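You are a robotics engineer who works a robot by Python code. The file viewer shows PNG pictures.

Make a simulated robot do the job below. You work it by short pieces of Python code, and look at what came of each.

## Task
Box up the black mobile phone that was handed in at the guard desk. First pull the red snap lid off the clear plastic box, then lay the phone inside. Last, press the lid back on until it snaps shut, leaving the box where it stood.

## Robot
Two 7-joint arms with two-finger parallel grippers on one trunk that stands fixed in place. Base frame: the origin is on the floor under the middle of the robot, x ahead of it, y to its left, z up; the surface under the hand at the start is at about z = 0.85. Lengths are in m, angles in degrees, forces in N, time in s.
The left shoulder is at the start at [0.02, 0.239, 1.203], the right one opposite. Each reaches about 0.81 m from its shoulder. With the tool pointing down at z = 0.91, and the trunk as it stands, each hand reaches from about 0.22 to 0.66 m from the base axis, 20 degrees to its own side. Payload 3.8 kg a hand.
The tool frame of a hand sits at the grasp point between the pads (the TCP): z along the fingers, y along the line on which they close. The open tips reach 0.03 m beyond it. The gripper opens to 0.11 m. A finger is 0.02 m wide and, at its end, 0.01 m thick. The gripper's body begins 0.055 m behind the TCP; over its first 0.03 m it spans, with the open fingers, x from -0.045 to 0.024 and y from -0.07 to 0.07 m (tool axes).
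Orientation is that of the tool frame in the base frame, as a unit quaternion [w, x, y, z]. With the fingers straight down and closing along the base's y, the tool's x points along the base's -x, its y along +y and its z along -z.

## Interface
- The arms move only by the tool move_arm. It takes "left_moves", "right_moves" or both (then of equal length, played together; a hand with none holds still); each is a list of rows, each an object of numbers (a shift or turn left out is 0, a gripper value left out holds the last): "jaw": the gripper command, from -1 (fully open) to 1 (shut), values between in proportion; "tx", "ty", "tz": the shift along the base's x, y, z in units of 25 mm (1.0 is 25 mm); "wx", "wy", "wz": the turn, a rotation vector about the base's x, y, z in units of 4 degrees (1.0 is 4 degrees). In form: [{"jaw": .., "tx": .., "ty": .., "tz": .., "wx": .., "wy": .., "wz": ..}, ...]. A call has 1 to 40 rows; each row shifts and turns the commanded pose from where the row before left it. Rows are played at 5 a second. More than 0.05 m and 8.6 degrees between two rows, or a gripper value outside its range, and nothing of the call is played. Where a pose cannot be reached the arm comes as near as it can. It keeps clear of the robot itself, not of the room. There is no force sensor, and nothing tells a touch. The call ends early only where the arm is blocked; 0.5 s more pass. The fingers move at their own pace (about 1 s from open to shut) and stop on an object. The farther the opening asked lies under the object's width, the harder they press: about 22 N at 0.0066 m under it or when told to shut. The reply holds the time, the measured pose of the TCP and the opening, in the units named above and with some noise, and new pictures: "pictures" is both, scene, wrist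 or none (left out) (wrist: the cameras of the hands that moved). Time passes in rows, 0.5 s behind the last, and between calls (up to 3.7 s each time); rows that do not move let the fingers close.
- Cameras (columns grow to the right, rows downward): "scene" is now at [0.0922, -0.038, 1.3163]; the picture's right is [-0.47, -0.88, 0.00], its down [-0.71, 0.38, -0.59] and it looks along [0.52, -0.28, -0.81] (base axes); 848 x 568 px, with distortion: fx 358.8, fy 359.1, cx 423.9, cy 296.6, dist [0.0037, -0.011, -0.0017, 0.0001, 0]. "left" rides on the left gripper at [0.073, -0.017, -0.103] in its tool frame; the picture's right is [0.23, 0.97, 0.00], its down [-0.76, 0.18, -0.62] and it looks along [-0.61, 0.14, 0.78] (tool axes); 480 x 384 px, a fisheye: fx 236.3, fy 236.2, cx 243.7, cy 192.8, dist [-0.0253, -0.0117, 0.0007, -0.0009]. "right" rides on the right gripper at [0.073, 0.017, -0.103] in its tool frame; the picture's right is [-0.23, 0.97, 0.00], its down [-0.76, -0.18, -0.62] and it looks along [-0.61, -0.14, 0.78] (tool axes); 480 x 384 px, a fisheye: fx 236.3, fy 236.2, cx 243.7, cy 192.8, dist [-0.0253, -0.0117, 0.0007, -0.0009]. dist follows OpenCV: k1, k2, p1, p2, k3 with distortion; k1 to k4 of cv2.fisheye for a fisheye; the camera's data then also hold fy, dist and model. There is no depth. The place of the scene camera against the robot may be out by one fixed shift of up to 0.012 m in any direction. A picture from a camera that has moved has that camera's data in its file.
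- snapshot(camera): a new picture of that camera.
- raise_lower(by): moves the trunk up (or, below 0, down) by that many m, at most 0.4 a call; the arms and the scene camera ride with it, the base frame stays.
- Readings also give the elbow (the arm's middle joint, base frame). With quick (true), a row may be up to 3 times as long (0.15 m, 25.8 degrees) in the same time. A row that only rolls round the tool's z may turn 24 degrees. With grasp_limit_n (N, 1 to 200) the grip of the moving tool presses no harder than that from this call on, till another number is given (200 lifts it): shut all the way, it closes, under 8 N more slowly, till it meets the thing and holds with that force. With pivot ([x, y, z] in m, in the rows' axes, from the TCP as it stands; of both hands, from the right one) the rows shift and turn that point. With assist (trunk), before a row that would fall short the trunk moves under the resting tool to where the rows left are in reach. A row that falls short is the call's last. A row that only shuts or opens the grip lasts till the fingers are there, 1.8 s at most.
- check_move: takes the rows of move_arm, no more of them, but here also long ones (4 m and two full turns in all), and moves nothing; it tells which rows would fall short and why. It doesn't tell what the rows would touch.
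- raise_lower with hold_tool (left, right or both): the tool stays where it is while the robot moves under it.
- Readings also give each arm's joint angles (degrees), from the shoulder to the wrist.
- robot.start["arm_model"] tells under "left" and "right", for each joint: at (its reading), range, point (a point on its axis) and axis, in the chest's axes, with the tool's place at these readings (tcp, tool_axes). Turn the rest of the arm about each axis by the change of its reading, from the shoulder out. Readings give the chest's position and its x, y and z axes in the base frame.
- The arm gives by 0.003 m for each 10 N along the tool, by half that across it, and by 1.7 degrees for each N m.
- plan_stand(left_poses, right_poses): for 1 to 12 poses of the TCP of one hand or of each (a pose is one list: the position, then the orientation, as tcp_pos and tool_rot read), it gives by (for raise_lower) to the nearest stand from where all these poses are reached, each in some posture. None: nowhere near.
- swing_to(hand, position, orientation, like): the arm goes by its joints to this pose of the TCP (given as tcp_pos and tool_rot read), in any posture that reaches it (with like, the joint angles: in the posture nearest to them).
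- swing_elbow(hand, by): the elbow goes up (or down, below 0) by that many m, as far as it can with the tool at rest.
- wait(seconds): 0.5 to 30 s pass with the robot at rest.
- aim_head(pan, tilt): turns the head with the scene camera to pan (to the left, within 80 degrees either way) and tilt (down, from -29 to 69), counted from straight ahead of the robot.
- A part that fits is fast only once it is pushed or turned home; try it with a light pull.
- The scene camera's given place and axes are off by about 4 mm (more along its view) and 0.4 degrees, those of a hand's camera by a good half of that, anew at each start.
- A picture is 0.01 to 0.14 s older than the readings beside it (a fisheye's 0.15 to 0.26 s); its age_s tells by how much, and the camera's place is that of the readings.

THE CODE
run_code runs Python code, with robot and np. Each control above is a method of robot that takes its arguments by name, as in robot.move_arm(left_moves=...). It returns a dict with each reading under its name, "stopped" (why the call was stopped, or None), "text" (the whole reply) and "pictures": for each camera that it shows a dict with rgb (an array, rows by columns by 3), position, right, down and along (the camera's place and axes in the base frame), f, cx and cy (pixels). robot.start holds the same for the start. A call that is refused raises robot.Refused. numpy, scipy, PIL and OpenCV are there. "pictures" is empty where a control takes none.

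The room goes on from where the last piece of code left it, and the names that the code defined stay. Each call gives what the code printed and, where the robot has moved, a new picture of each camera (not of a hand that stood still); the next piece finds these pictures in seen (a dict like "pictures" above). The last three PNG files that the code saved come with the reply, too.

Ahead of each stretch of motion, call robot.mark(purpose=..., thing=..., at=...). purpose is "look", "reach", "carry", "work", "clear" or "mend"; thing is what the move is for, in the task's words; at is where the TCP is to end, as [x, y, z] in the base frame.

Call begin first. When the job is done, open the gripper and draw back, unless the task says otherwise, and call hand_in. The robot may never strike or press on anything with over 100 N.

Request:
begin()

```text
The code runs in /workdir/runs/start0.
t: 0.0
left_tcp_pos: [0.4706, -0.0404, 1.1457]
left_tool_rot: [0.0, 0.001, 1.0, -0.001]
left_gripper_width: 0.1098
left_joint angles: [89.4, -2.0, -62.6, 68.5, 78.7, -115.2, 67.9]
left_elbow: [0.3421, 0.1975, 1.213]
right_tcp_pos: [0.4046, -0.4217, 1.2146]
right_tool_rot: [0.0, 0.0, 1.0, 0.0]
right_gripper_width: 0.1099
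right_joint angles: [-19.4, 127.3, 25.7, 92.8, -55.1, 89.9, -162.4]
right_elbow: [0.1112, -0.4864, 1.3886]
trunk travel left (down, up): [-0.3, 0.27]
chest position: [0.001, -0.0006, 1.203]
chest axes: [[1.0, -0.0004, 0.0], [0.0004, 1.0, 0.0], [0.0, 0.0, 1.0]]
head pan, tilt: [-28.0, 54.1]
at 0 s; pictures: scene, right, left
```

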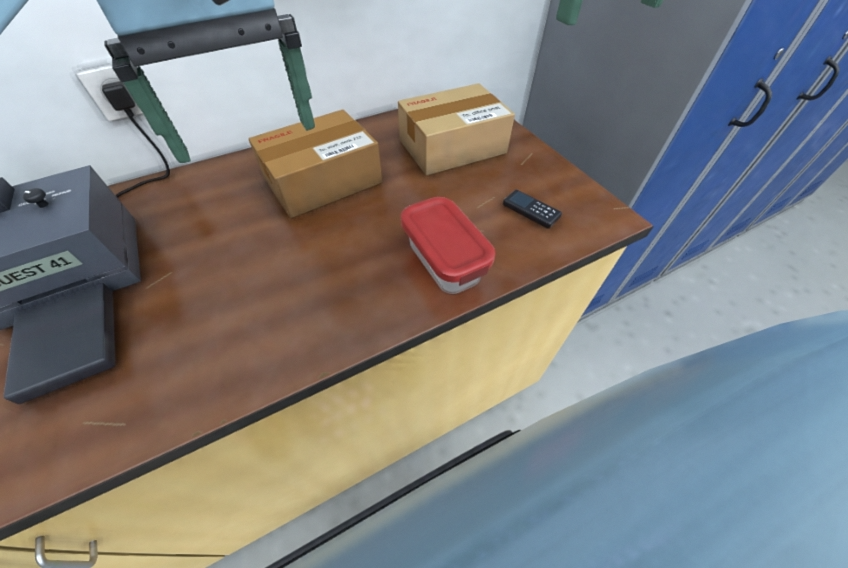

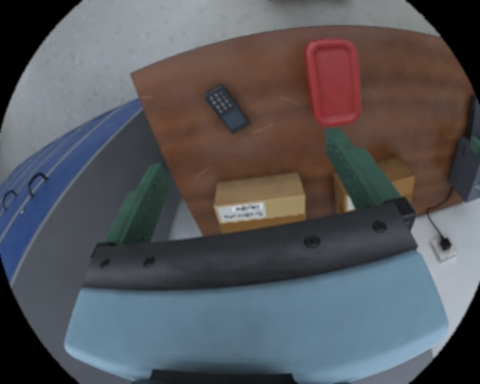

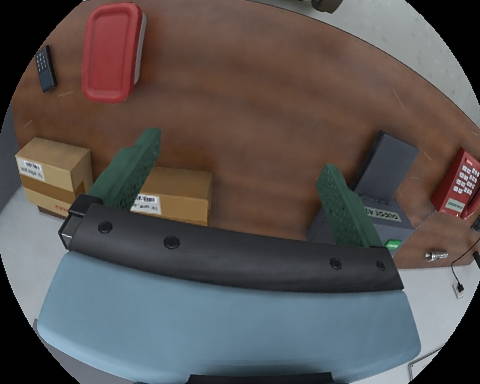

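```python
import numpy as np, cv2
from PIL import Image
S=robot.start
print(S.keys())
for k,p in S['pictures'].items():
    print(k,{a:(b if a!='rgb' else b.shape) for a,b in p.items()})
print(S['arm_model'])
print(S['text'])
def crop(p,x0,y0,x1,y1,s,name):
    im=Image.fromarray(p['rgb'] if isinstance(p,dict) else p).crop((x0,y0,x1,y1)).resize(((x1-x0)*s,(y1-y0)*s),Image.BICUBIC); im.save(name)
P0=S['pictures']
crop(P0['scene'],380,170,580,310,6,'a.png')
crop(P0['right'],190,20,390,150,6,'b.png')
crop(P0['left'],20,0,180,120,7,'c.png')
```

```text
dict_keys(['stopped', 'text', 't', 'left_tcp_pos', 'left_tool_rot', 'left_gripper_width', 'left_joint angles', 'left_elbow', 'right_tcp_pos', 'right_tool_rot', 'right_gripper_width', 'right_joint angles', 'right_elbow', 'trunk travel left (down, up)', 'chest position', 'chest axes', 'head pan, tilt', 'pictures', 'arm_model'])
scene {'position': array([ 0.0922, -0.038 ,  1.3163]), 'right': array([-0.4705, -0.8824,  0.    ]), 'down': array([-0.715 ,  0.3812, -0.586 ]), 'along': array([ 0.5171, -0.2757, -0.8103]), 'f': 358.8, 'cx': 423.9, 'cy': 296.6, 'fy': 359.1, 'dist': array([ 0.0037, -0.011 , -0.0017,  0.0001,  0.    ]), 'model': 'radial', 'age_s': 0.125, 'rgb': (568, 848, 3)}
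right {'position': array([ 0.3318, -0.4036,  1.3162]), 'right': array([ 0.2284,  0.9735, -0.0012]), 'down': array([ 0.7613, -0.1779,  0.6235]), 'along': array([ 0.6067, -0.1433, -0.7818]), 'f': 236.3, 'cx': 243.7, 'cy': 192.8, 'fy': 236.2, 'dist': array([-0.0253, -0.0117,  0.0007, -0.0009]), 'model': 'fisheye', 'age_s': 0.244, 'rgb': (384, 480, 3)}
left {'position': array([ 0.3987, -0.0575,  1.2477]), 'right': array([-0.2282,  0.9736, -0.0019]), 'down': array([0.7605, 0.1794, 0.6241]), 'along': array([ 0.6079,  0.1409, -0.7814]), 'f': 236.3, 'cx': 243.7, 'cy': 192.8, 'fy': 236.2, 'dist': array([-0.0253, -0.0117,  0.0007, -0.0009]), 'model': 'fisheye', 'age_s': 0.233, 'rgb': (384, 480, 3)}
{'left': {'at': [89.43, -2.02, -62.58, 68.52, 78.66, -115.17, 67.91], 'range': [[-66.0, 170.0], [-23.0, 147.0], [-147.0, 147.0], [2.0, 144.0], [-164.0, 164.0], [-115.0, 115.0], [-172.0, 172.0]], 'point': [[0.02, 0.1698, 0.0], [0.02, 0.2388, 0.0], [0.1167, 0.2354, -0.001], [0.3414, 0.2012, 0.0104], [0.4017, 0.13, 0.0456], [0.4707, -0.0397, 0.1316], [0.4707, -0.0396, 0.0766]], 'axis': [[0.0, -1.0, 0.0], [0.01, 0.0, 1.0], [-0.9993, 0.0352, 0.01], [-0.0251, -0.4602, -0.8875], [-0.3412, 0.8384, -0.4251], [-0.9262, -0.3769, 0.0], [0.0001, -0.0002, 1.0]], 'slides': [False, False, False, False, False, False, False], 'tcp': [0.4707, -0.0396, -0.0584], 'tool_axes': [[-1.0, -0.001, 0.0001], [-0.001, 1.0, 0.0002], [-0.0001, 0.0002, -1.0]]}, 'right': {'at': [-19.41, 127.31, 25.69, 92.75, -55.13, 89.87, -162.42], 'range': [[-66.0, 170.0], [-23.0, 147.0], [-147.0, 147.0], [2.0, 144.0], [-164.0, 164.0], [-115.0, 115.0], [-172.0, 172.0]], 'point': [[0.02, -0.1698, 0.0], [0.02, -0.2388, 0.0], [0.0395, -0.3157, 0.0553], [0.1135, -0.4875, 0.1851], [0.2116, -0.4819, 0.2018], [0.4046, -0.4211, 0.2015], [0.4047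, -0.4211, 0.1465]], 'axis': [[0.0, -1.0, 0.0], [-0.9432, 0.0, 0.3323], [0.2015, -0.7953, 0.5717], [-0.1707, 0.5462, 0.82], [0.9537, 0.3007, -0.0018], [-0.3007, 0.9537, -0.0008], [0.0006, -0.0006, -1.0]], 'slides': [False, False, False, False, False, False, False], 'tcp': [0.4048, -0.4212, 0.0115], 'tool_axes': [[-1.0, 0.0014, -0.0006], [0.0014, 1.0, -0.0006], [0.0006, -0.0006, -1.0]]}}
t: 0.0
left_tcp_pos: [0.4706, -0.0404, 1.1457]
left_tool_rot: [0.0, 0.001, 1.0, -0.001]
left_gripper_width: 0.1098
left_joint angles: [89.4, -2.0, -62.6, 68.5, 78.7, -115.2, 67.9]
left_elbow: [0.3421, 0.1975, 1.213]
right_tcp_pos: [0.4046, -0.4217, 1.2146]
right_tool_rot: [0.0, 0.0, 1.0, 0.0]
right_gripper_width: 0.1099
right_joint angles: [-19.4, 127.3, 25.7, 92.8, -55.1, 89.9, -162.4]
right_elbow: [0.1112, -0.4864, 1.3886]
trunk travel left (down, up): [-0.3, 0.27]
chest position: [0.001, -0.0006, 1.203]
chest axes: [[1.0, -0.0004, 0.0], [0.0004, 1.0, 0.0], [0.0, 0.0, 1.0]]
head pan, tilt: [-28.0, 54.1]
at 0 s; pictures: a.png, b.png, c.png
```

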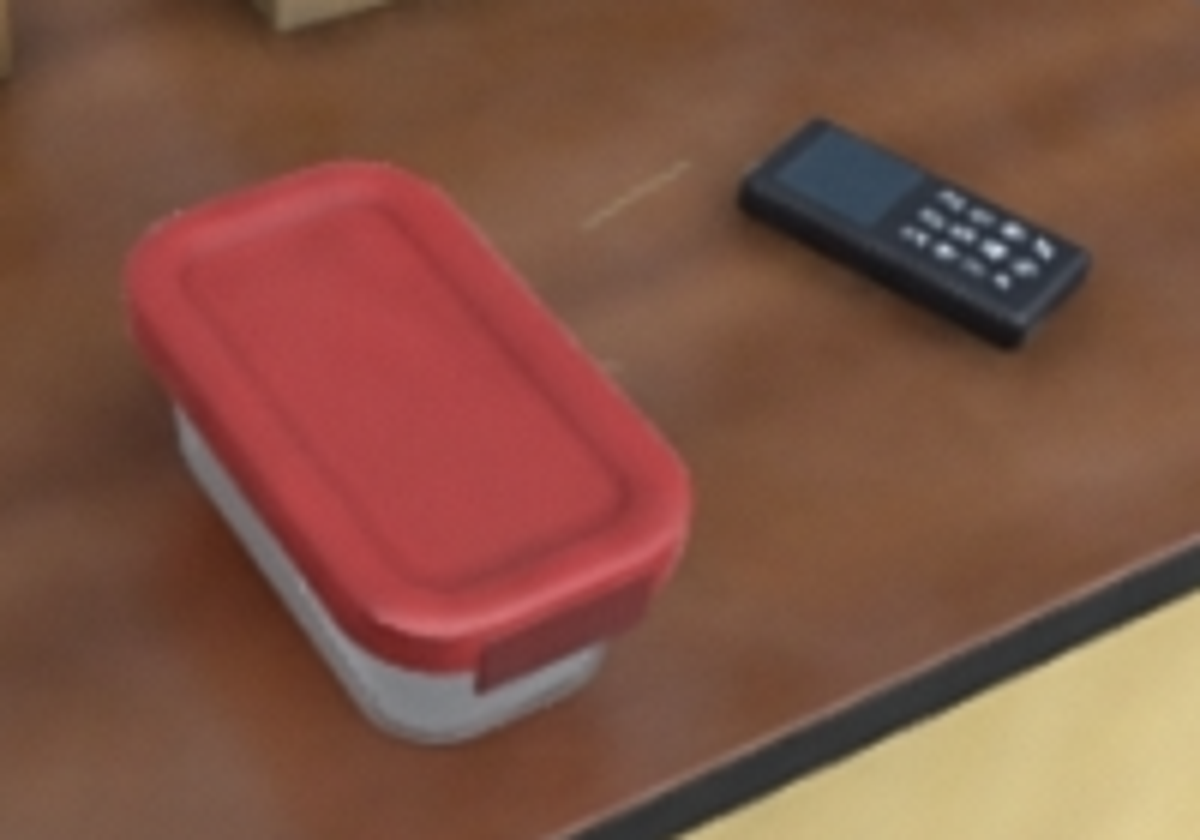

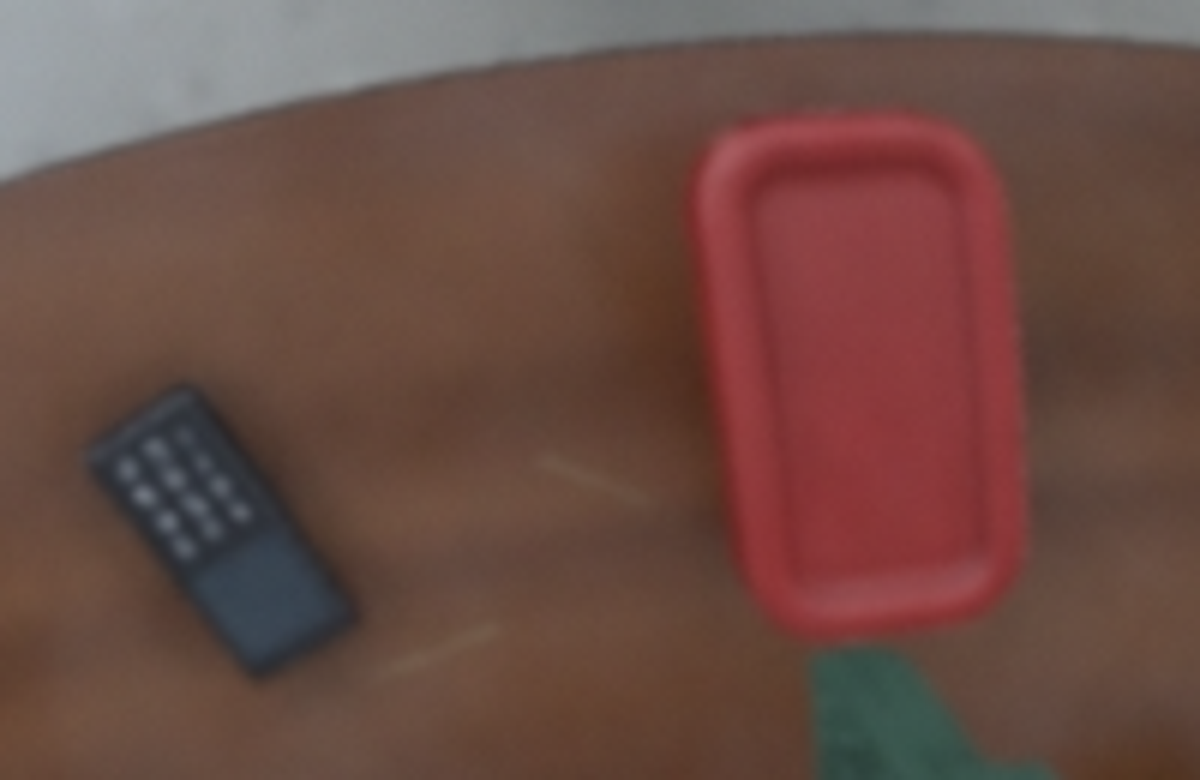

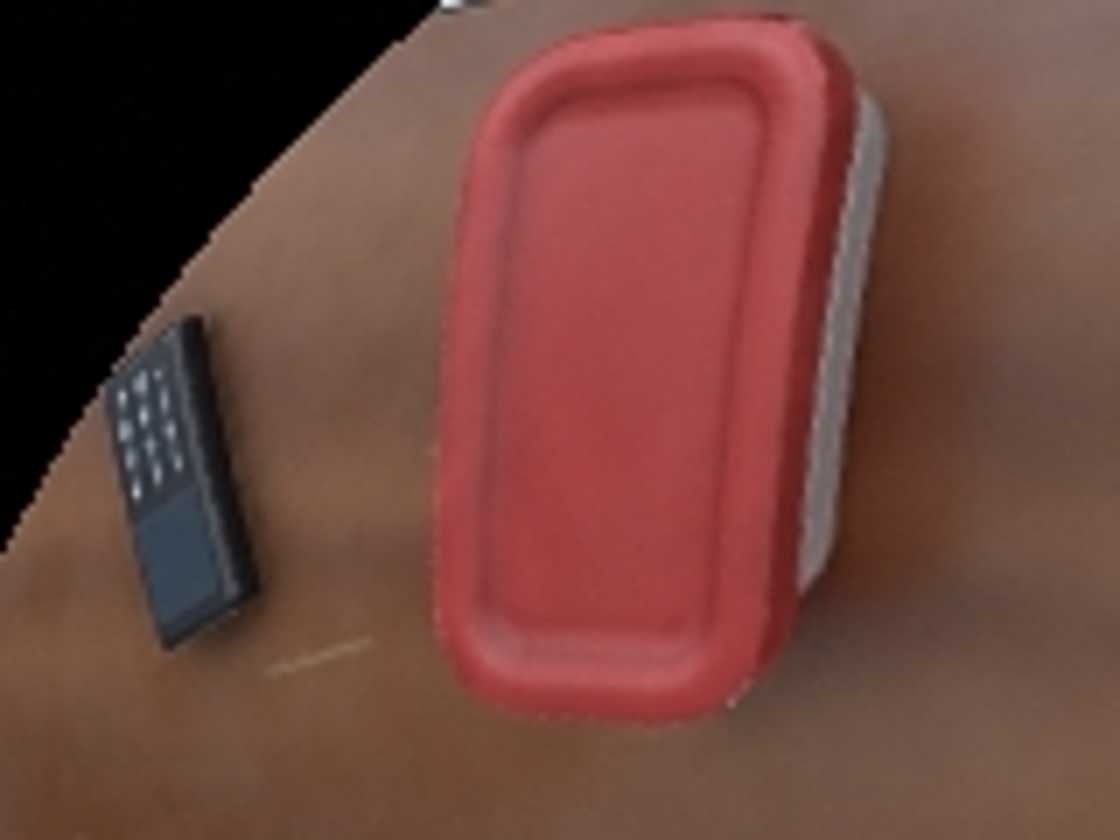

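```python
from scipy.spatial.transform import Rotation as R
from scipy.optimize import least_squares
def Kof(p): return np.array([[p['f'],0,p['cx']],[0,p['fy'],p['cy']],[0,0,1.]])
def Rof(p):
    M=np.array([p['right'],p['down'],p['along']],float)
    U,_,Vt=np.linalg.svd(M); return U@Vt
def ray(p,uv):
    uv=np.array(uv,float).reshape(-1,1,2)
    if p['model']=='fisheye': n=cv2.fisheye.undistortPoints(uv,Kof(p),np.array(p['dist'],float))
    else: n=cv2.undistortPoints(uv,Kof(p),np.array(p['dist'],float))
    n=n.reshape(-1,2); d=np.c_[n,np.ones(len(n))]@Rof(p)
    return d/np.linalg.norm(d,axis=1,keepdims=True)
def proj(p,X):
    X=np.array(X,float).reshape(-1,3); c=(X-p['position'])@Rof(p).T
    if p['model']=='fisheye':
        r=np.hypot(c[:,0],c[:,1]); th=np.arctan2(r,c[:,2]); k=p['dist']
        td=th*(1+k[0]*th**2+k[1]*th**4+k[2]*th**6+k[3]*th**8)
        return np.c_[p['f']*td*c[:,0]/r+p['cx'],p['fy']*td*c[:,1]/r+p['cy']]
    return cv2.projectPoints(c,np.zeros(3),np.zeros(3),Kof(p),np.array(p['dist'],float))[0].reshape(-1,2)
def onz(p,uv,z):
    d=ray(p,uv); return p['position']+d*((z-p['position'][2])/d[:,2])[:,None]
def tri(obs):
    A=np.zeros((3,3));b=np.zeros(3)
    for p,uv in obs:
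        d=ray(p,uv)[0]; M=np.eye(3)-np.outer(d,d); A+=M;b+=M@p['position']
    X=np.linalg.solve(A,b)
    return X,[np.round(proj(p,X)[0]-uv,1) for p,uv in obs]
np.set_printoptions(precision=4,suppress=True,linewidth=150)
def sc(u,v): return np.array([380+(u+.5)/6-.5,170+(v+.5)/6-.5])
def rc(u,v): return np.array([190+(u+.5)/6-.5,20+(v+.5)/6-.5])
def lc(u,v): return np.array([20+(u+.5)/7-.5,0+(v+.5)/7-.5])
s,r,l=P0['scene'],P0['right'],P0['left']
print('scratch a',tri([(s,sc(585,227)),(r,rc(497,628)),(l,lc(370,641))]))
print('scratch b',tri([(s,sc(690,163)),(r,rc(382,675)),(l,lc(268,674))]))
print('phone c1',tri([(s,sc(820,120)),(r,rc(255,680)),(l,lc(165,648))]))
print('phone c2',tri([(s,sc(742,185)),(r,rc(357,617)),(l,lc(243,592))]))
print('phone c3',tri([(s,sc(1022,325)),(r,rc(187,385)),(l,lc(183,320))]))
print('phone c4',tri([(s,sc(1090,258)),(r,rc(87,455)),(l,lc(105,385))]))
print('desk corner',tri([(s,(652,228)),(r,(131,74))]))
def ortho(p,z,x0,x1,y0,y1,res=0.0005):
    xs=np.arange(x1,x0,-res); ys=np.arange(y1,y0,-res)
    X,Y=np.meshgrid(xs,ys,indexing='ij')
    uv=proj(p,np.c_[X.ravel(),Y.ravel(),np.full(X.size,z)]).astype(np.float32)
    im=cv2.remap(p['rgb'],uv[:,0].reshape(X.shape),uv[:,1].reshape(X.shape),cv2.INTER_CUBIC)
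    return im
def grid(im,x0,x1,y0,y1,res=0.0005,st=0.02):
    im=im.copy()
    for x in np.arange(np.ceil(x0/st)*st,x1,st):
        v=int(round((x1-x)/res)); cv2.line(im,(0,v),(8,v),(255,255,0),1); cv2.putText(im,'%.2f'%x,(10,v+4),0,0.35,(255,255,0),1)
        for y in np.arange(np.ceil(y0/st)*st,y1,st): cv2.circle(im,(int(round((y1-y)/res)),v),1,(0,255,255),-1)
    for y in np.arange(np.ceil(y0/st)*st,y1,st):
        u=int(round((y1-y)/res)); cv2.putText(im,'%.2f'%y,(u-16,12),0,0.33,(255,255,0),1)
    return im
ims=[grid(ortho(p,0.85,0.2,0.6,-0.6,-0.1,0.001),0.2,0.6,-0.6,-0.1,0.001,0.05) for p in (s,r,l)]
Image.fromarray(np.hstack(ims)).save('a.png')
```

```text
scratch a (array([ 0.5298, -0.3877,  0.8486]), [array([-0.6,  0.9]), array([0.2, 0.9]), array([-0.7, -0.5])])
scratch b (array([ 0.5381, -0.4321,  0.852 ]), [array([-1.4,  0.8]), array([-0.2,  1.1]), array([-0.7, -1.1])])
phone c1 (array([ 0.5256, -0.4746,  0.8619]), [array([-0.9,  0.9]), array([0. , 1.1]), array([-0.6, -0.8])])
phone c2 (array([ 0.5099, -0.4338,  0.8617]), [array([-0.2,  1.1]), array([0.4, 0.8]), array([-0.7, -0.1])])
phone c3 (array([ 0.4167, -0.4691,  0.8619]), [array([-1.1,  1.3]), array([0.1, 1. ]), array([-0.9, -0.5])])
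phone c4 (array([ 0.4314, -0.5077,  0.8626]), [array([-1.2,  0.6]), array([-0.2,  1.3]), array([-0.3, -1.1])])
desk corner (array([ 0.3319, -0.648 ,  0.846 ]), [array([-1.2, -0.1]), array([-0.7, -0.4])])
at 0 s; pictures: a.png
```

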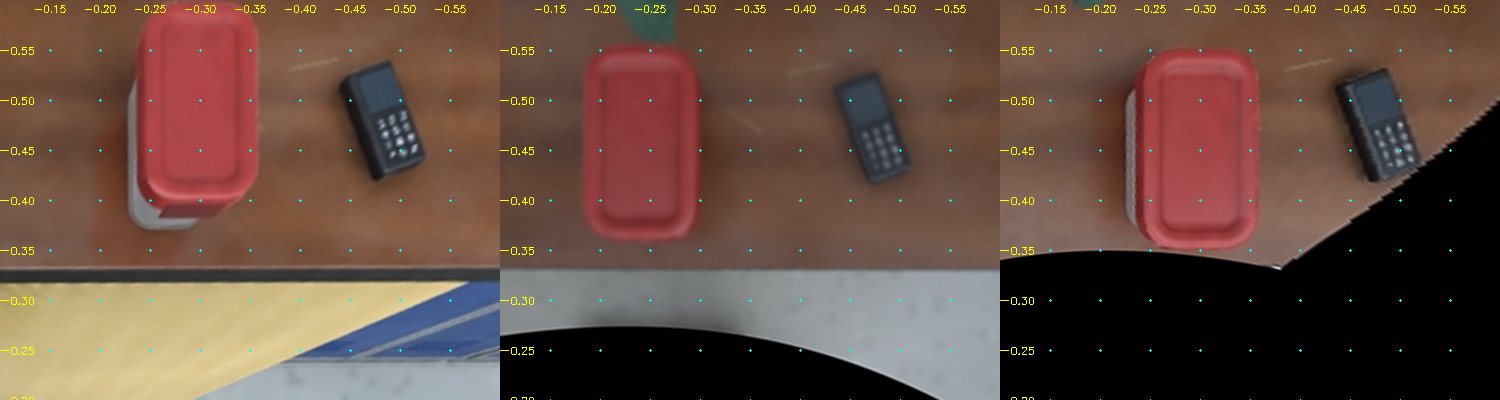

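```python
rows=[]
for z in (0.905,0.915):
    ims=[grid(ortho(p,z,0.34,0.56,-0.35,-0.18,0.0004),0.34,0.56,-0.35,-0.18,0.0004,0.02) for p in (s,r,l)]
    rows.append(np.hstack(ims))
Image.fromarray(np.vstack(rows)).save('a.png')
# more snapshots averaged for less grain
def avg(cam,n=8):
    ps=[robot.snapshot(camera=cam)['pictures'][cam] for _ in range(n)]
    q=dict(ps[0]); q['rgb']=np.mean([p['rgb'].astype(float) for p in ps],0).round().astype(np.uint8); return q
o=robot.snapshot(camera='scene'); print(o['text'], o.get('t'))
```

```text
taken None
at 0 s; pictures: a.png
```

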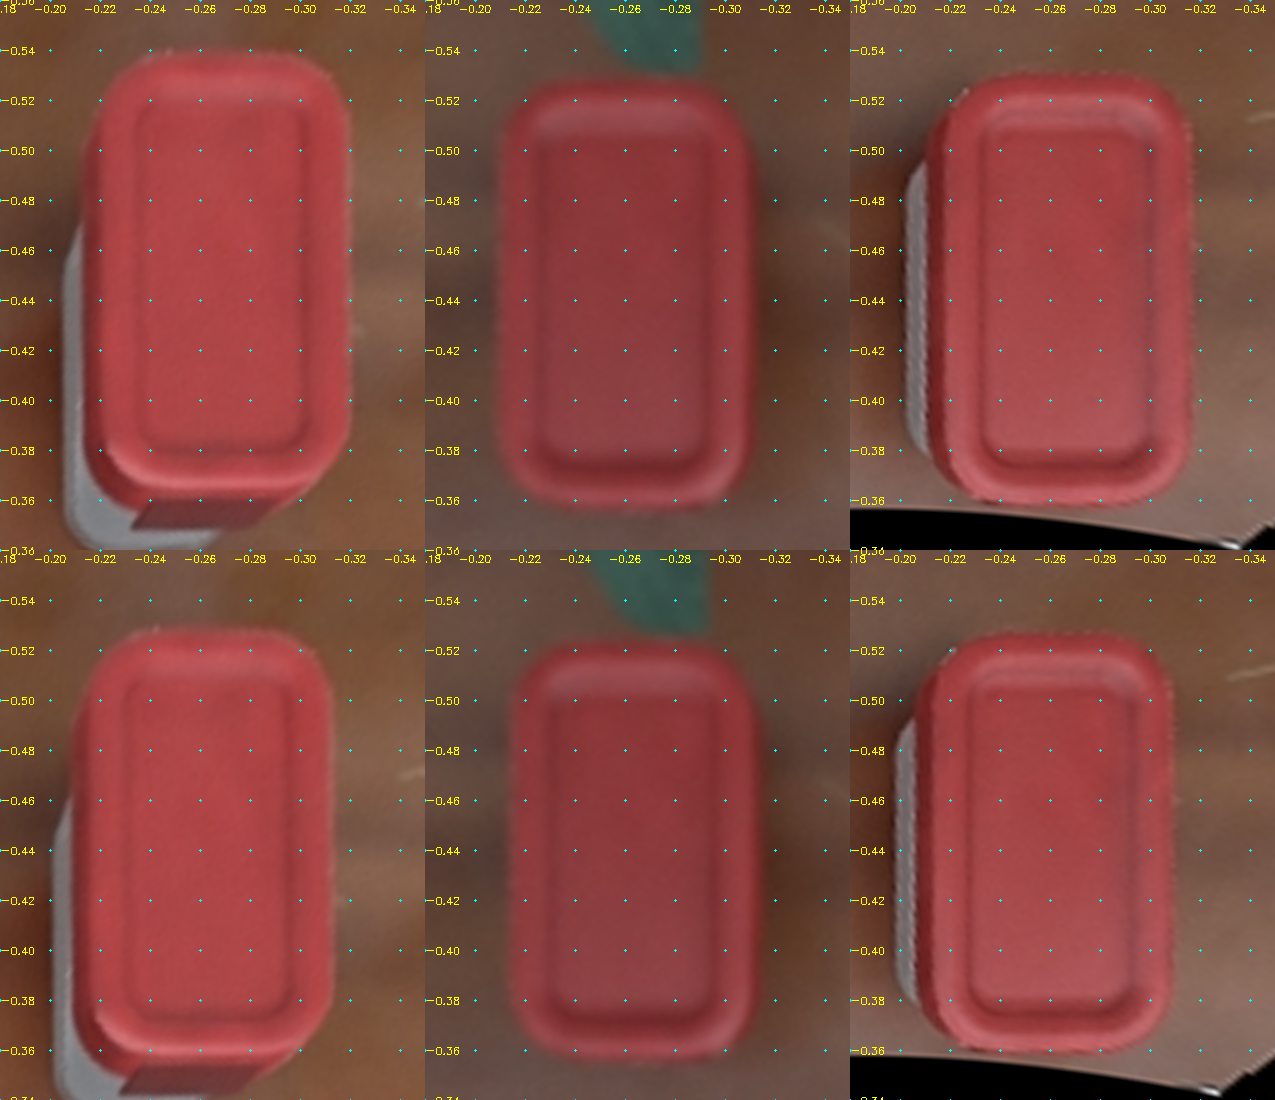

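```python
s=avg('scene',12); r=avg('right',12); l=avg('left',12)
crop(s,392,188,502,298,10,'a.png')
crop(r,295,30,375,135,10,'b.png')
crop(l,72,0,157,110,10,'c.png')
```

```text
at 0 s; pictures: a.png, b.png, c.png
```

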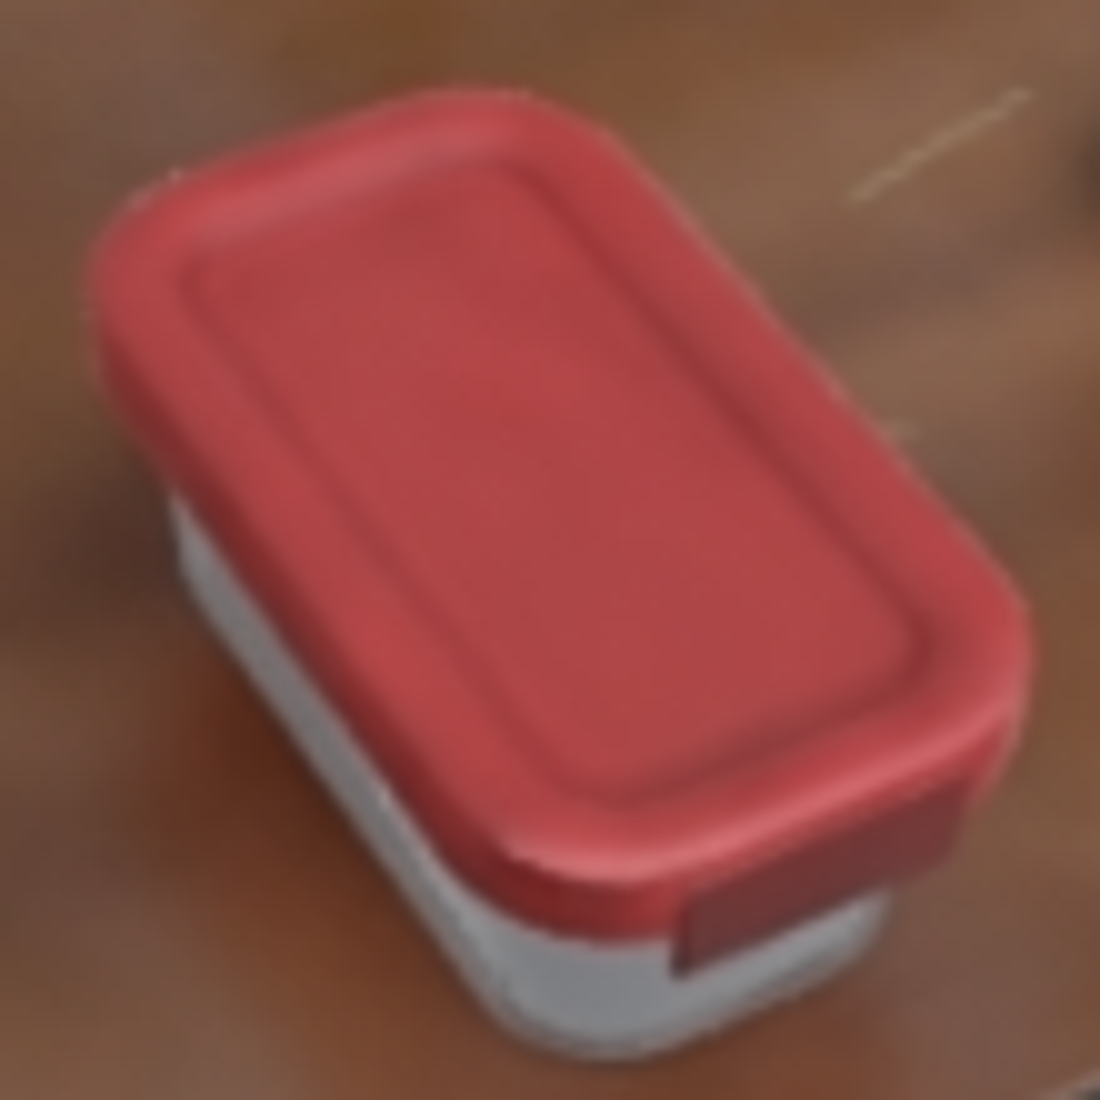

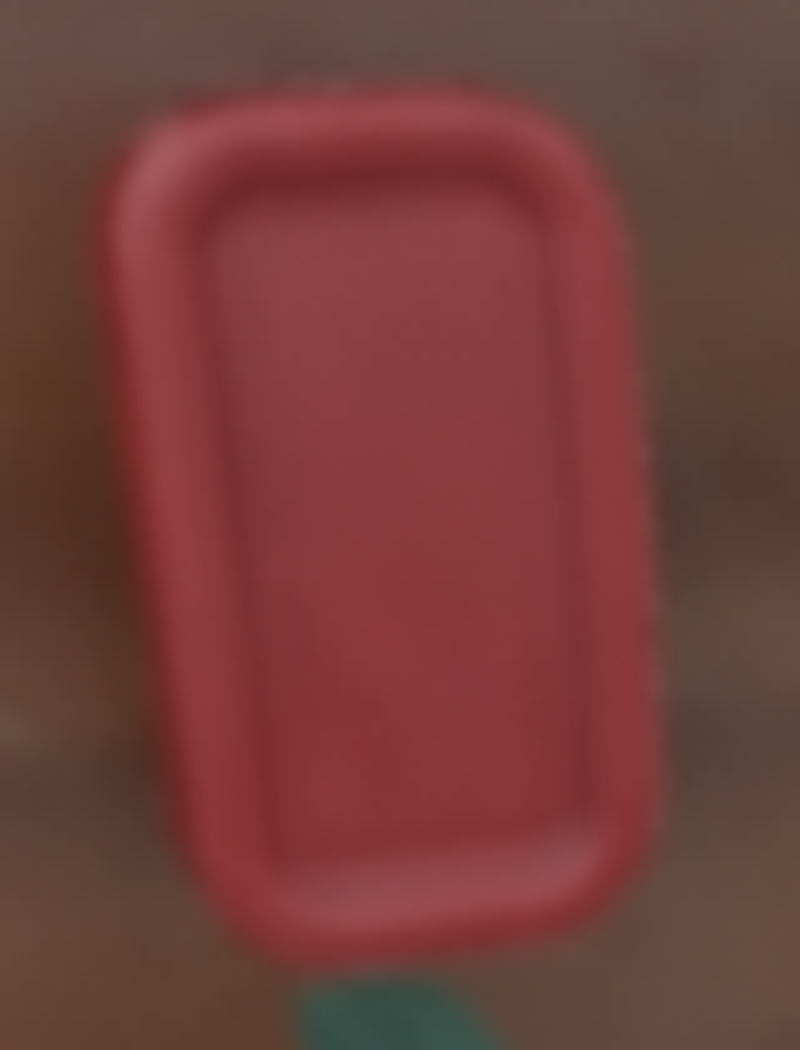

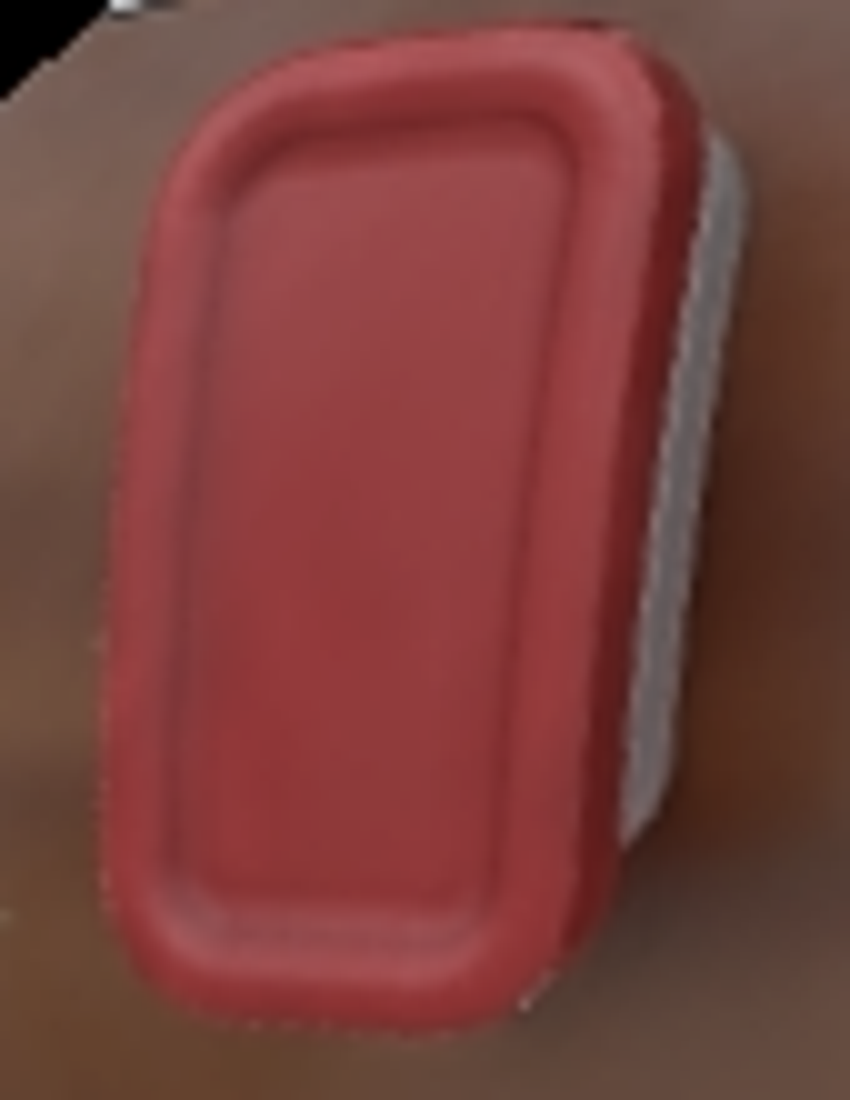

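```python
def rrect(cx,cy,yaw,a,b,rad,z,n=10):
    pts=[]
    for k,(sx,sy) in enumerate([(1,1),(-1,1),(-1,-1),(1,-1)]):
        for t in np.linspace(k*np.pi/2,(k+1)*np.pi/2,n):
            pts.append([sx*(a-rad)+rad*np.cos(t),sy*(b-rad)+rad*np.sin(t)])
    pts=np.array(pts); 
    q=[]
    for i in range(len(pts)):
        p0,p1=pts[i],pts[(i+1)%len(pts)]
        m=max(1,int(np.linalg.norm(p1-p0)/0.006))
        for t in np.arange(m)/m: q.append(p0+(p1-p0)*t)
    q=np.array(q); c,s_=np.cos(np.radians(yaw)),np.sin(np.radians(yaw))
    return np.c_[cx+c*q[:,0]-s_*q[:,1],cy+s_*q[:,0]+c*q[:,1],np.full(len(q),z)]
def redmask(p,box,up=6,th=None):
    x0,y0,x1,y1=box
    im=cv2.resize(p['rgb'][y0:y1,x0:x1].astype(np.float32),None,fx=up,fy=up,interpolation=cv2.INTER_CUBIC)
    f=(im[...,0]-2*im[...,1]+im[...,2])/(im.sum(2)+1)
    return f
fs=[redmask(s,(392,188,502,298)),redmask(r,(295,30,375,135)),redmask(l,(72,0,157,110))]
H=max(f.shape[0] for f in fs)
Image.fromarray(np.hstack([np.pad(np.clip(f*600,0,255).astype(np.uint8),((0,H-f.shape[0]),(0,0))) for f in fs])).save('a.png')
for f in fs: print(np.percentile(f,[5,25,50,75,95]))
# surroundings
print('carton1 bottom',onz(s,[(291,217),(383,182)],0.85),'carton2',onz(s,[(426,175),(508,153)],0.85))
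print('carton1 top',tri([(s,(278,180)),(l,(211,171))]))
print('desk edge',onz(s,[(652,228),(450,323),(200,431),(0,523)],0.85), onz(r,[(131,74),(240,37),(340,25)],0.85))
print('printer',onz(s,[(117,368),(15,404),(140,282)],0.85))
```

```text
[0.0451 0.0639 0.1153 0.3336 0.3492]
[0.0552 0.0689 0.2318 0.3204 0.3489]
[0.052  0.0728 0.2565 0.32   0.3588]
carton1 bottom [[ 0.674  -0.0609  0.85  ]
 [ 0.6892 -0.2598  0.85  ]] carton2 [[ 0.668  -0.35    0.85  ]
 [ 0.652  -0.5509  0.85  ]]
carton1 top (array([ 0.5632, -0.0597,  1.0052]), [array([ 0.9, -0.2]), array([1. , 0.3])])
desk edge [[ 0.3285 -0.6446  0.85  ]
 [ 0.3273 -0.2084  0.85  ]
 [ 0.3376  0.1519  0.85  ]
 [ 0.3354  0.3743  0.85  ]] [[ 0.3335 -0.6447  0.85  ]
 [ 0.3321 -0.4113  0.85  ]
 [ 0.3312 -0.2125  0.85  ]]
printer [[0.4829 0.243  0.85  ]
 [0.4895 0.37   0.85  ]
 [0.6364 0.2042 0.85  ]]
at 0 s; pictures: a.png
```

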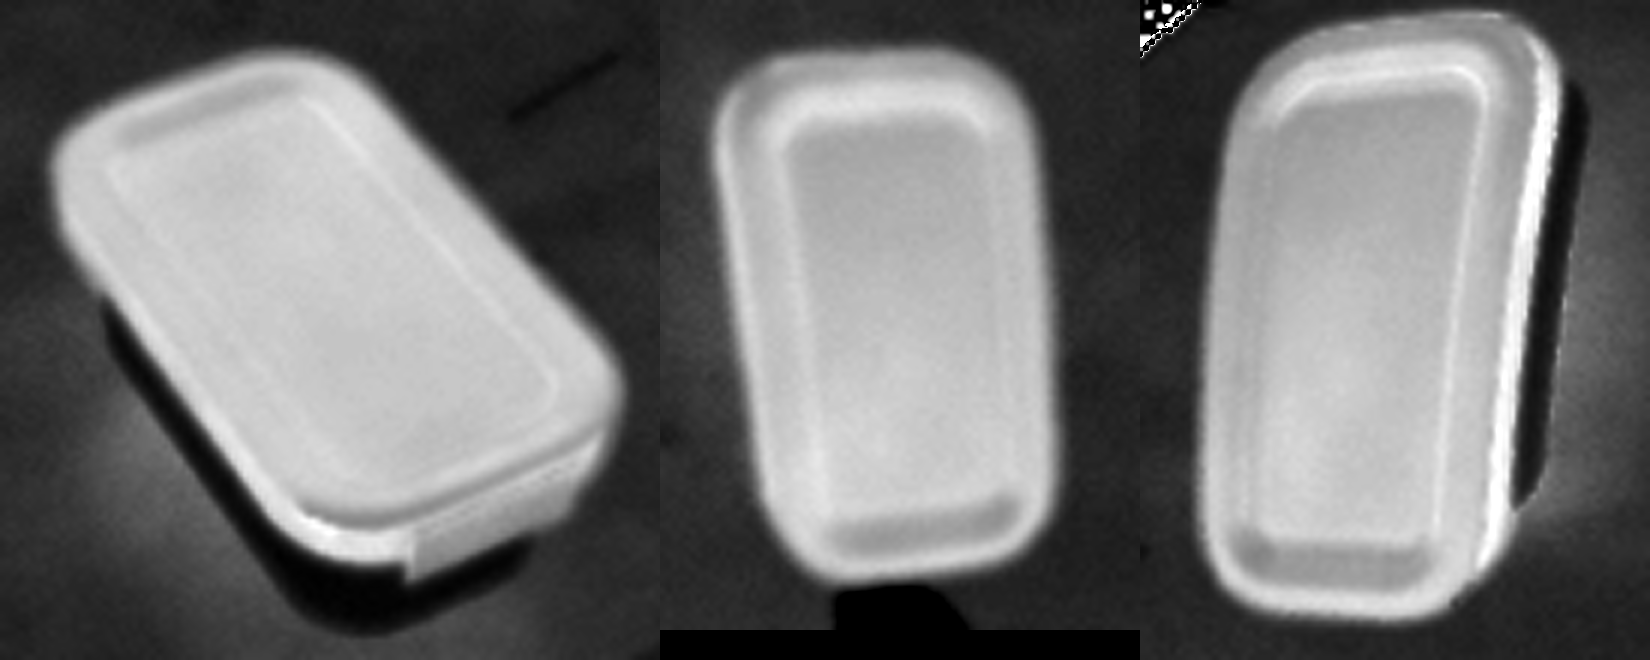

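```python
def contour(p,box,th=0.19,up=6):
    f=redmask(p,box,up); m=(f>th).astype(np.uint8)
    cs,_=cv2.findContours(m,cv2.RETR_EXTERNAL,cv2.CHAIN_APPROX_NONE)
    c=max(cs,key=cv2.contourArea)[:,0,:].astype(float)[::6]
    return (c+.5)/up-.5+np.array(box[:2])
def adj(p,d):
    q=dict(p); M=Rof(p)@R.from_rotvec(d[3:6]).as_matrix().T
    q['position']=p['position']+d[:3]; q['right'],q['down'],q['along']=M; return q
def hulldist(uv,pts):
    h=cv2.convexHull(uv.astype(np.float32),returnPoints=False)[:,0]; h=uv[h]
    e=np.roll(h,-1,0)-h; L=np.linalg.norm(e,axis=1); k=L>1e-6; h,e,L=h[k],e[k],L[k]
    n=np.c_[e[:,1],-e[:,0]]/L[:,None]
    if ((h.mean(0)-h[0])@n[0])>0: n=-n
    return (pts@n.T-(h*n).sum(1)).max(1)
def nrm(p,uv):
    d=ray(p,uv); return d
cs=[contour(s,(392,188,502,298)),contour(r,(295,30,375,135)),contour(l,(72,0,157,110))]
# drop flap part in the scene view
c=cs[0]; cs[0]=c[~((c[:,0]>457)&(c[:,0]<491)&(c[:,1]>264))]
pts=[[sc(585,227),rc(497,628),lc(370,641)],[sc(690,163),rc(382,675),lc(268,674)],[sc(820,120),rc(255,680),lc(165,648)],[sc(742,185),rc(357,617),lc(243,592)],[sc(1022,325),rc(187,385),lc(183,320)],[sc(1090,258),rc(87,455),lc(105,385)]]
def topview(p,X,z=0.9):
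    d=X-p['position']; return p['position'][:2]+d[:,:2]*((z-p['position'][2])/d[:,2])[:,None]
def res(v):
    cx,cy,yaw,a,b,rad,zt,zb=v[:8]; cams=[adj(p,v[8+6*i:14+6*i]) for i,p in enumerate((s,r,l))]
    X=np.vstack([rrect(cx,cy,yaw,a,b,rad,zb),rrect(cx,cy,yaw,a,b,rad,zt-0.003),rrect(cx,cy,yaw,a-0.003,b-0.003,rad-0.003,zt)])
    out=[]
    for p,c in zip(cams,cs):
        out.append(hulldist(topview(p,X),onz(p,c,0.9)[:,:2])/0.002/2)
    for i,o in enumerate(pts):
        Xp,_=tri(list(zip(cams,o)))
        for p,uv in zip(cams,o): out.append((proj(p,Xp)[0]-uv)/0.6)
        if i<2: out.append([(Xp[2]-0.85)/0.003])
    out.append(v[8:14]/np.array([.006]*3+[.005]*3))
    out.append(v[14:20]/np.array([.0015]*3+[.003]*3)); out.append(v[20:26]/np.array([.0015]*3+[.003]*3))
    return np.concatenate(out)
v0=np.r_[0.442,-0.262,0,0.084,0.049,0.028,0.913,0.898,np.zeros(18)]
f=least_squares(res,v0,x_scale=np.r_[.001,.001,1,[.001]*23],diff_step=None,loss='soft_l1')
print(f.x[:8],f.x[8:].reshape(3,6),f.cost)
v=f.x; cams=[adj(p,v[8+6*i:14+6*i]) for i,p in enumerate((s,r,l))]
for o in pts: print(tri(list(zip(cams,o))))
def draw(p,box,Xs,up=10):
    x0,y0,x1,y1=box
    im=cv2.resize(p['rgb'][y0:y1,x0:x1],None,fx=up,fy=up,interpolation=cv2.INTER_CUBIC)
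    cols=[(0,255,0),(0,255,255),(255,255,0),(255,255,255),(255,0,255)]
    for i,X in enumerate(Xs):
        uv=(proj(p,X)-[x0,y0]+.5)*up-.5
        cv2.polylines(im,[np.round(uv).astype(np.int32)],True,cols[i%5],1,cv2.LINE_AA)
    return im
cx,cy,yaw,a,b,rad,zt,zb=v[:8]
Xs=[rrect(cx,cy,yaw,a,b,rad,zb),rrect(cx,cy,yaw,a,b,rad,zt-.003),rrect(cx,cy,yaw,0.074,0.039,0.02,0.85)]
Image.fromarray(draw(cams[0],(392,188,502,298),Xs)).save('a.png')
Image.fromarray(np.hstack([draw(cams[1],(295,25,375,135),Xs,8),draw(cams[2],(72,0,157,110),Xs,8)])).save('b.png')
```

```text
[ 0.4418 -0.2626  0.1271  0.085   0.0494  0.0308  0.9153  0.9   ] [[ 0.0009 -0.0007 -0.0039  0.0004  0.0007  0.0013]
 [ 0.0005  0.0002  0.0001 -0.0006 -0.0015  0.0007]
 [-0.0006 -0.0001  0.0002 -0.0008  0.0018 -0.0023]] 14.661738273568833
(array([ 0.5295, -0.3877,  0.8475]), [array([-0., -0.]), array([-0. , -0.1]), array([-0.,  0.])])
(array([ 0.5378, -0.432 ,  0.8509]), [array([-0.7, -0.2]), array([-0.4,  0.1]), array([-0. , -0.5])])
(array([ 0.5253, -0.4744,  0.8609]), [array([-0.2, -0. ]), array([-0.1,  0.1]), array([ 0. , -0.2])])
(array([ 0.5096, -0.4337,  0.8607]), [array([0.5, 0.2]), array([ 0.3, -0.2]), array([-0.1,  0.5])])
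(array([ 0.4164, -0.4688,  0.861 ]), [array([-0.2,  0.5]), array([0.1, 0.1]), array([-0.4,  0.1])])
(array([ 0.4311, -0.5074,  0.8617]), [array([-0.2, -0.3]), array([-0.2,  0.3]), array([ 0.2, -0.5])])
at 0 s; pictures: a.png, b.png
```

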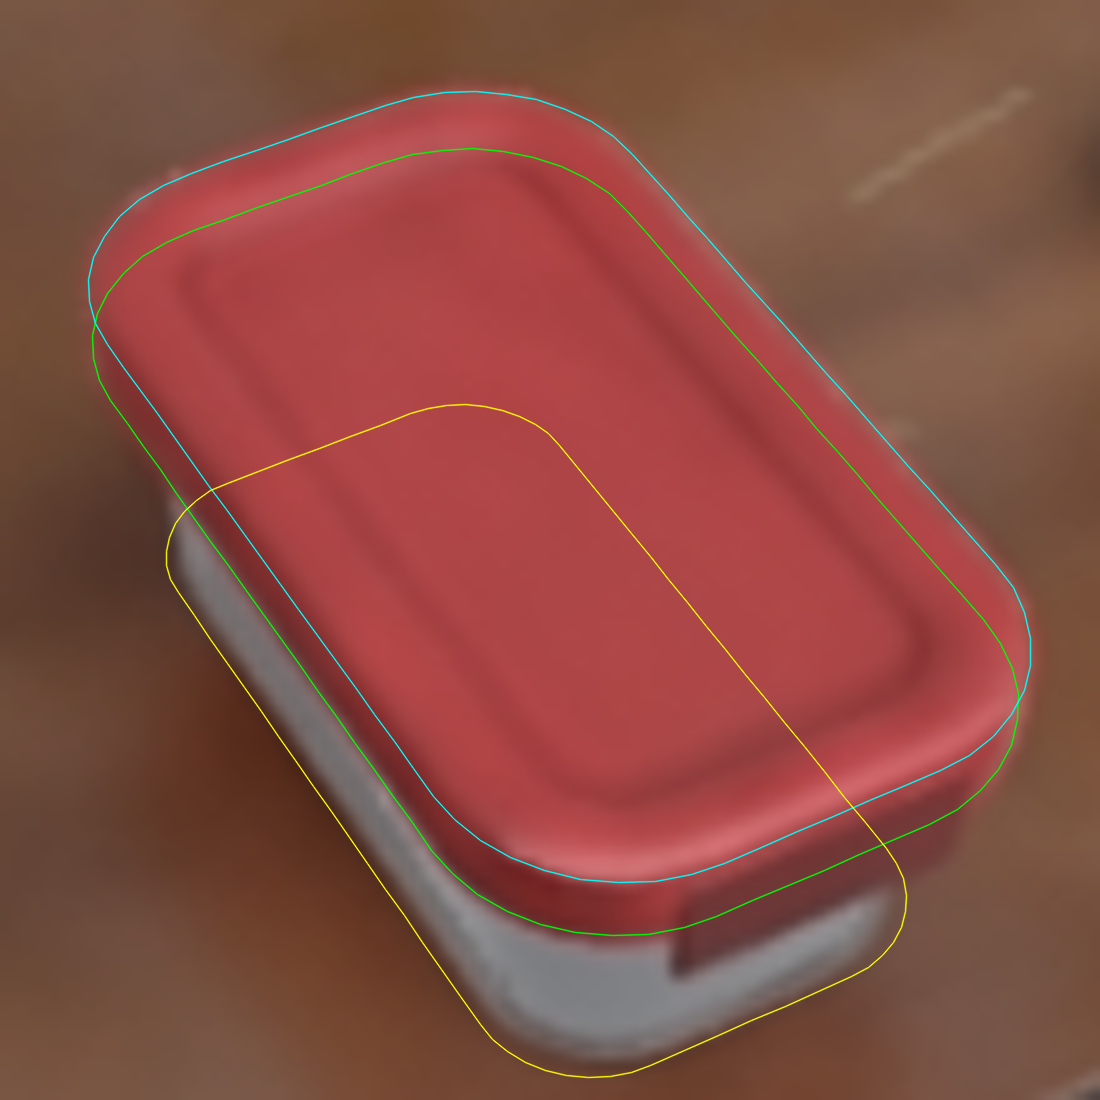

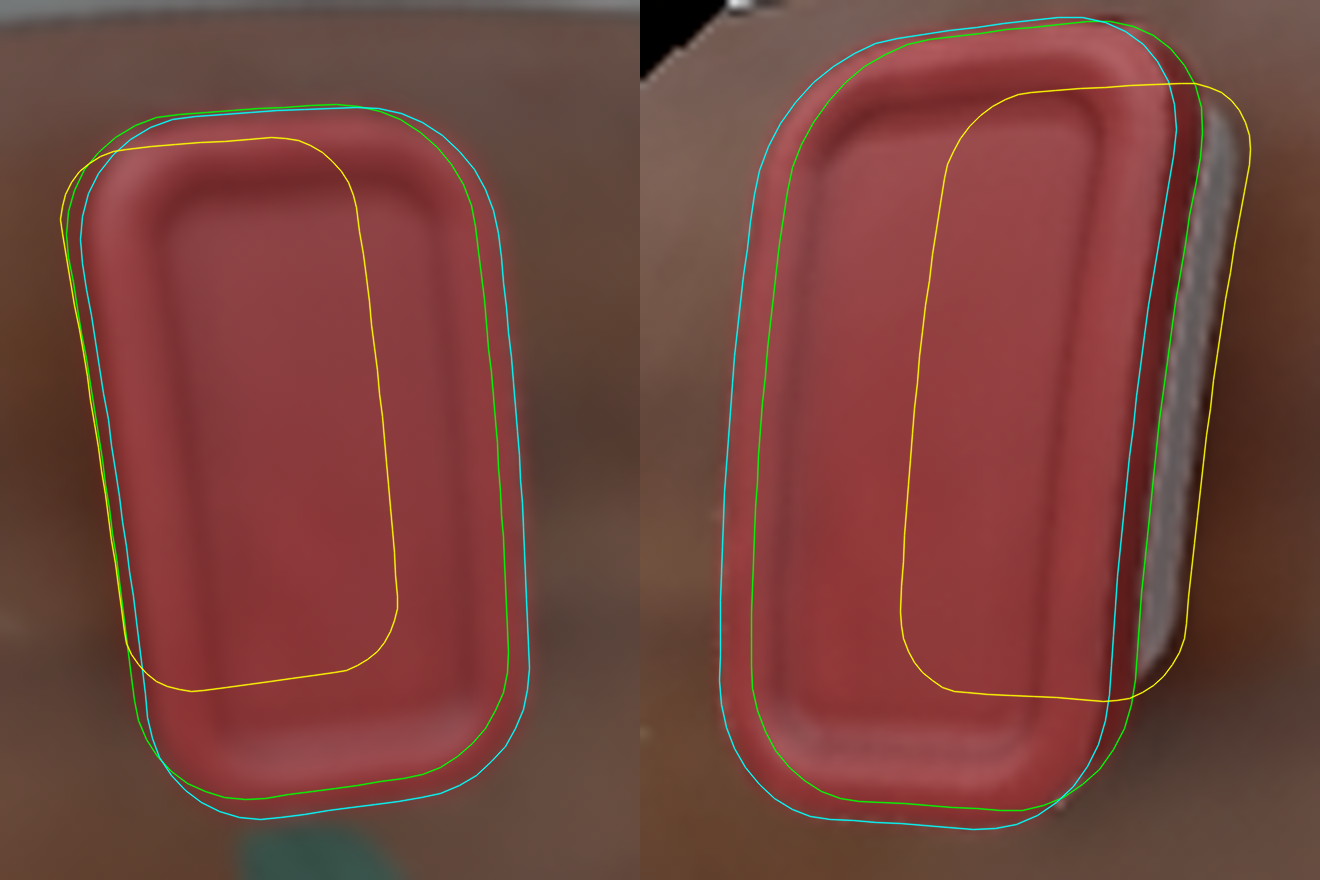

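```python
AM=S['arm_model']
def fk(side,q,chest=np.array([0.001,-0.0006,1.203])):
    m=AM[side]; Rm=np.eye(3); t=np.zeros(3); pts=[]
    for i in range(7):
        p=np.array(m['point'][i]); a=np.array(m['axis'][i]); a=a/np.linalg.norm(a)
        pts.append(Rm@p+t+chest)
        Ri=R.from_rotvec(a*np.radians(q[i]-m['at'][i])).as_matrix()
        t=t+Rm@(p-Ri@p); Rm=Rm@Ri
    return Rm@np.array(m['tcp'])+t+chest, Rm@np.array(m['tool_axes']).T, np.array(pts)
def Q(Rm):
    x,y,z,w=R.from_matrix(Rm).as_quat(); return [w,x,y,z]
def RM(q): return R.from_quat([q[1],q[2],q[3],q[0]]).as_matrix()
RD=np.diag([-1.,1,-1])
def Rz(a): return R.from_euler('z',a,degrees=True).as_matrix()
def Ry(a): return R.from_euler('y',a,degrees=True).as_matrix()
def Rx(a): return R.from_euler('x',a,degrees=True).as_matrix()
def side(yaw,pitch,flip=False):  # pitch below horizontal
    M=Rz(yaw)@Ry(-(90-pitch))@RD
    return M@Rz(180) if flip else M
C0=np.array([0.4418,-0.2626,0.])
print(side(-20,10))
for flip,pitch in ((False,10),(True,22)):
  for yaw in (0,-10,-15,-20,-25,-30,-40):
    p=C0+Rz(yaw)@np.array([-0.045,0,0.875])
    o=robot.plan_stand(left_poses=[list(p)+Q(side(yaw,pitch,flip))])
    print(flip,yaw,{k:v for k,v in o.items() if k not in('pictures','stopped')})
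```

```text
[[-0.1632  0.342   0.9254]
 [ 0.0594  0.9397 -0.3368]
 [-0.9848  0.     -0.1736]]
False 0 {'text': 'by: None', 'by': None}
False -10 {'text': 'by: None', 'by': None}
False -15 {'text': 'by: -0.3', 'by': -0.3}
False -20 {'text': 'by: -0.2', 'by': -0.2}
False -25 {'text': 'by: -0.1', 'by': -0.1}
False -30 {'text': 'by: -0.1', 'by': -0.1}
False -40 {'text': 'by: -0.1', 'by': -0.1}
True 0 {'text': 'by: None', 'by': None}
True -10 {'text': 'by: None', 'by': None}
True -15 {'text': 'by: -0.3', 'by': -0.3}
True -20 {'text': 'by: -0.1', 'by': -0.1}
True -25 {'text': 'by: -0.1', 'by': -0.1}
True -30 {'text': 'by: -0.1', 'by': -0.1}
True -40 {'text': 'by: -0.1', 'by': -0.1}
at 0 s; pictures: scene
```

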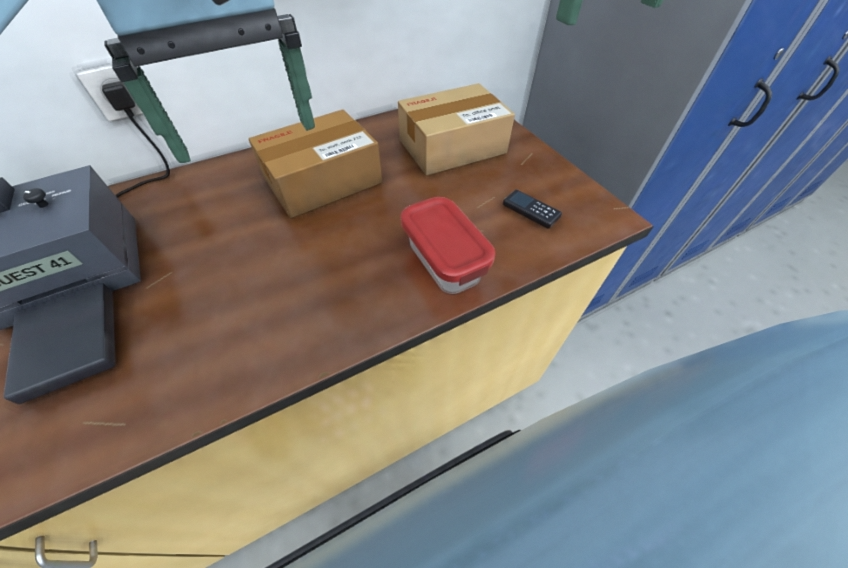

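```python
from scipy.spatial.transform import Slerp
def row(p0,R0,p1,R1,jaw=None):
    d=(np.array(p1)-np.array(p0))/0.025; w=np.degrees(R.from_matrix(R1@R0.T).as_rotvec())/4
    o=dict(tx=float(d[0]),ty=float(d[1]),tz=float(d[2]),wx=float(w[0]),wy=float(w[1]),wz=float(w[2]))
    if jaw is not None: o['jaw']=float(jaw)
    return o
L0=(np.array(S['left_tcp_pos']),RM(S['left_tool_rot'])); R0=(np.array(S['right_tcp_pos']),RM(S['right_tool_rot']))
def chain(start,poses):
    out=[];c=start
    for p in poses: out.append(row(c[0],c[1],p[0],p[1])); c=p
    return out
for dz in (0.08,0.12,0.16):
  for yaw,sh in ((-15,0.02),(-20,0),(-20,0.015),(-25,0),(-25,0.015)):
    Rm=side(yaw,12); p=C0+Rz(yaw)@np.array([-0.045,0,0.875])+[0,sh,dz]
    pre=p-0.07*Rm[:,2]
    o=robot.check_move(left_moves=chain(L0,[(pre+[0.02,0.03,0.08],side(yaw-10,25)),(pre,Rm),(p,Rm)]))
    print(dz,yaw,sh,o['text'][:400].replace('\n',' | '))
print(o.keys())
```

```text
0.08 -15 0.02 left hand would fall short: row 2 (row 2: the arm would meet the robot's body; short by 0.007 m and 1.0 degrees; another posture of the arm reaches the last pose; with assist the robot looks for a place from which the rows are in reach)
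0.08 -20 0 every row is in reach
0.08 -20 0.015 every row is in reach
0.08 -25 0 every row is in reach
0.08 -25 0.015 every row is in reach
0.12 -15 0.02 every row is in reach
0.12 -20 0 every row is in reach
0.12 -20 0.015 every row is in reach
0.12 -25 0 every row is in reach
0.12 -25 0.015 every row is in reach
0.16 -15 0.02 every row is in reach
0.16 -20 0 every row is in reach
0.16 -20 0.015 every row is in reach
0.16 -25 0 every row is in reach
0.16 -25 0.015 every row is in reach
dict_keys(['stopped', 'text', 'every row is in reach', 'pictures'])
at 0 s; pictures: scene
```

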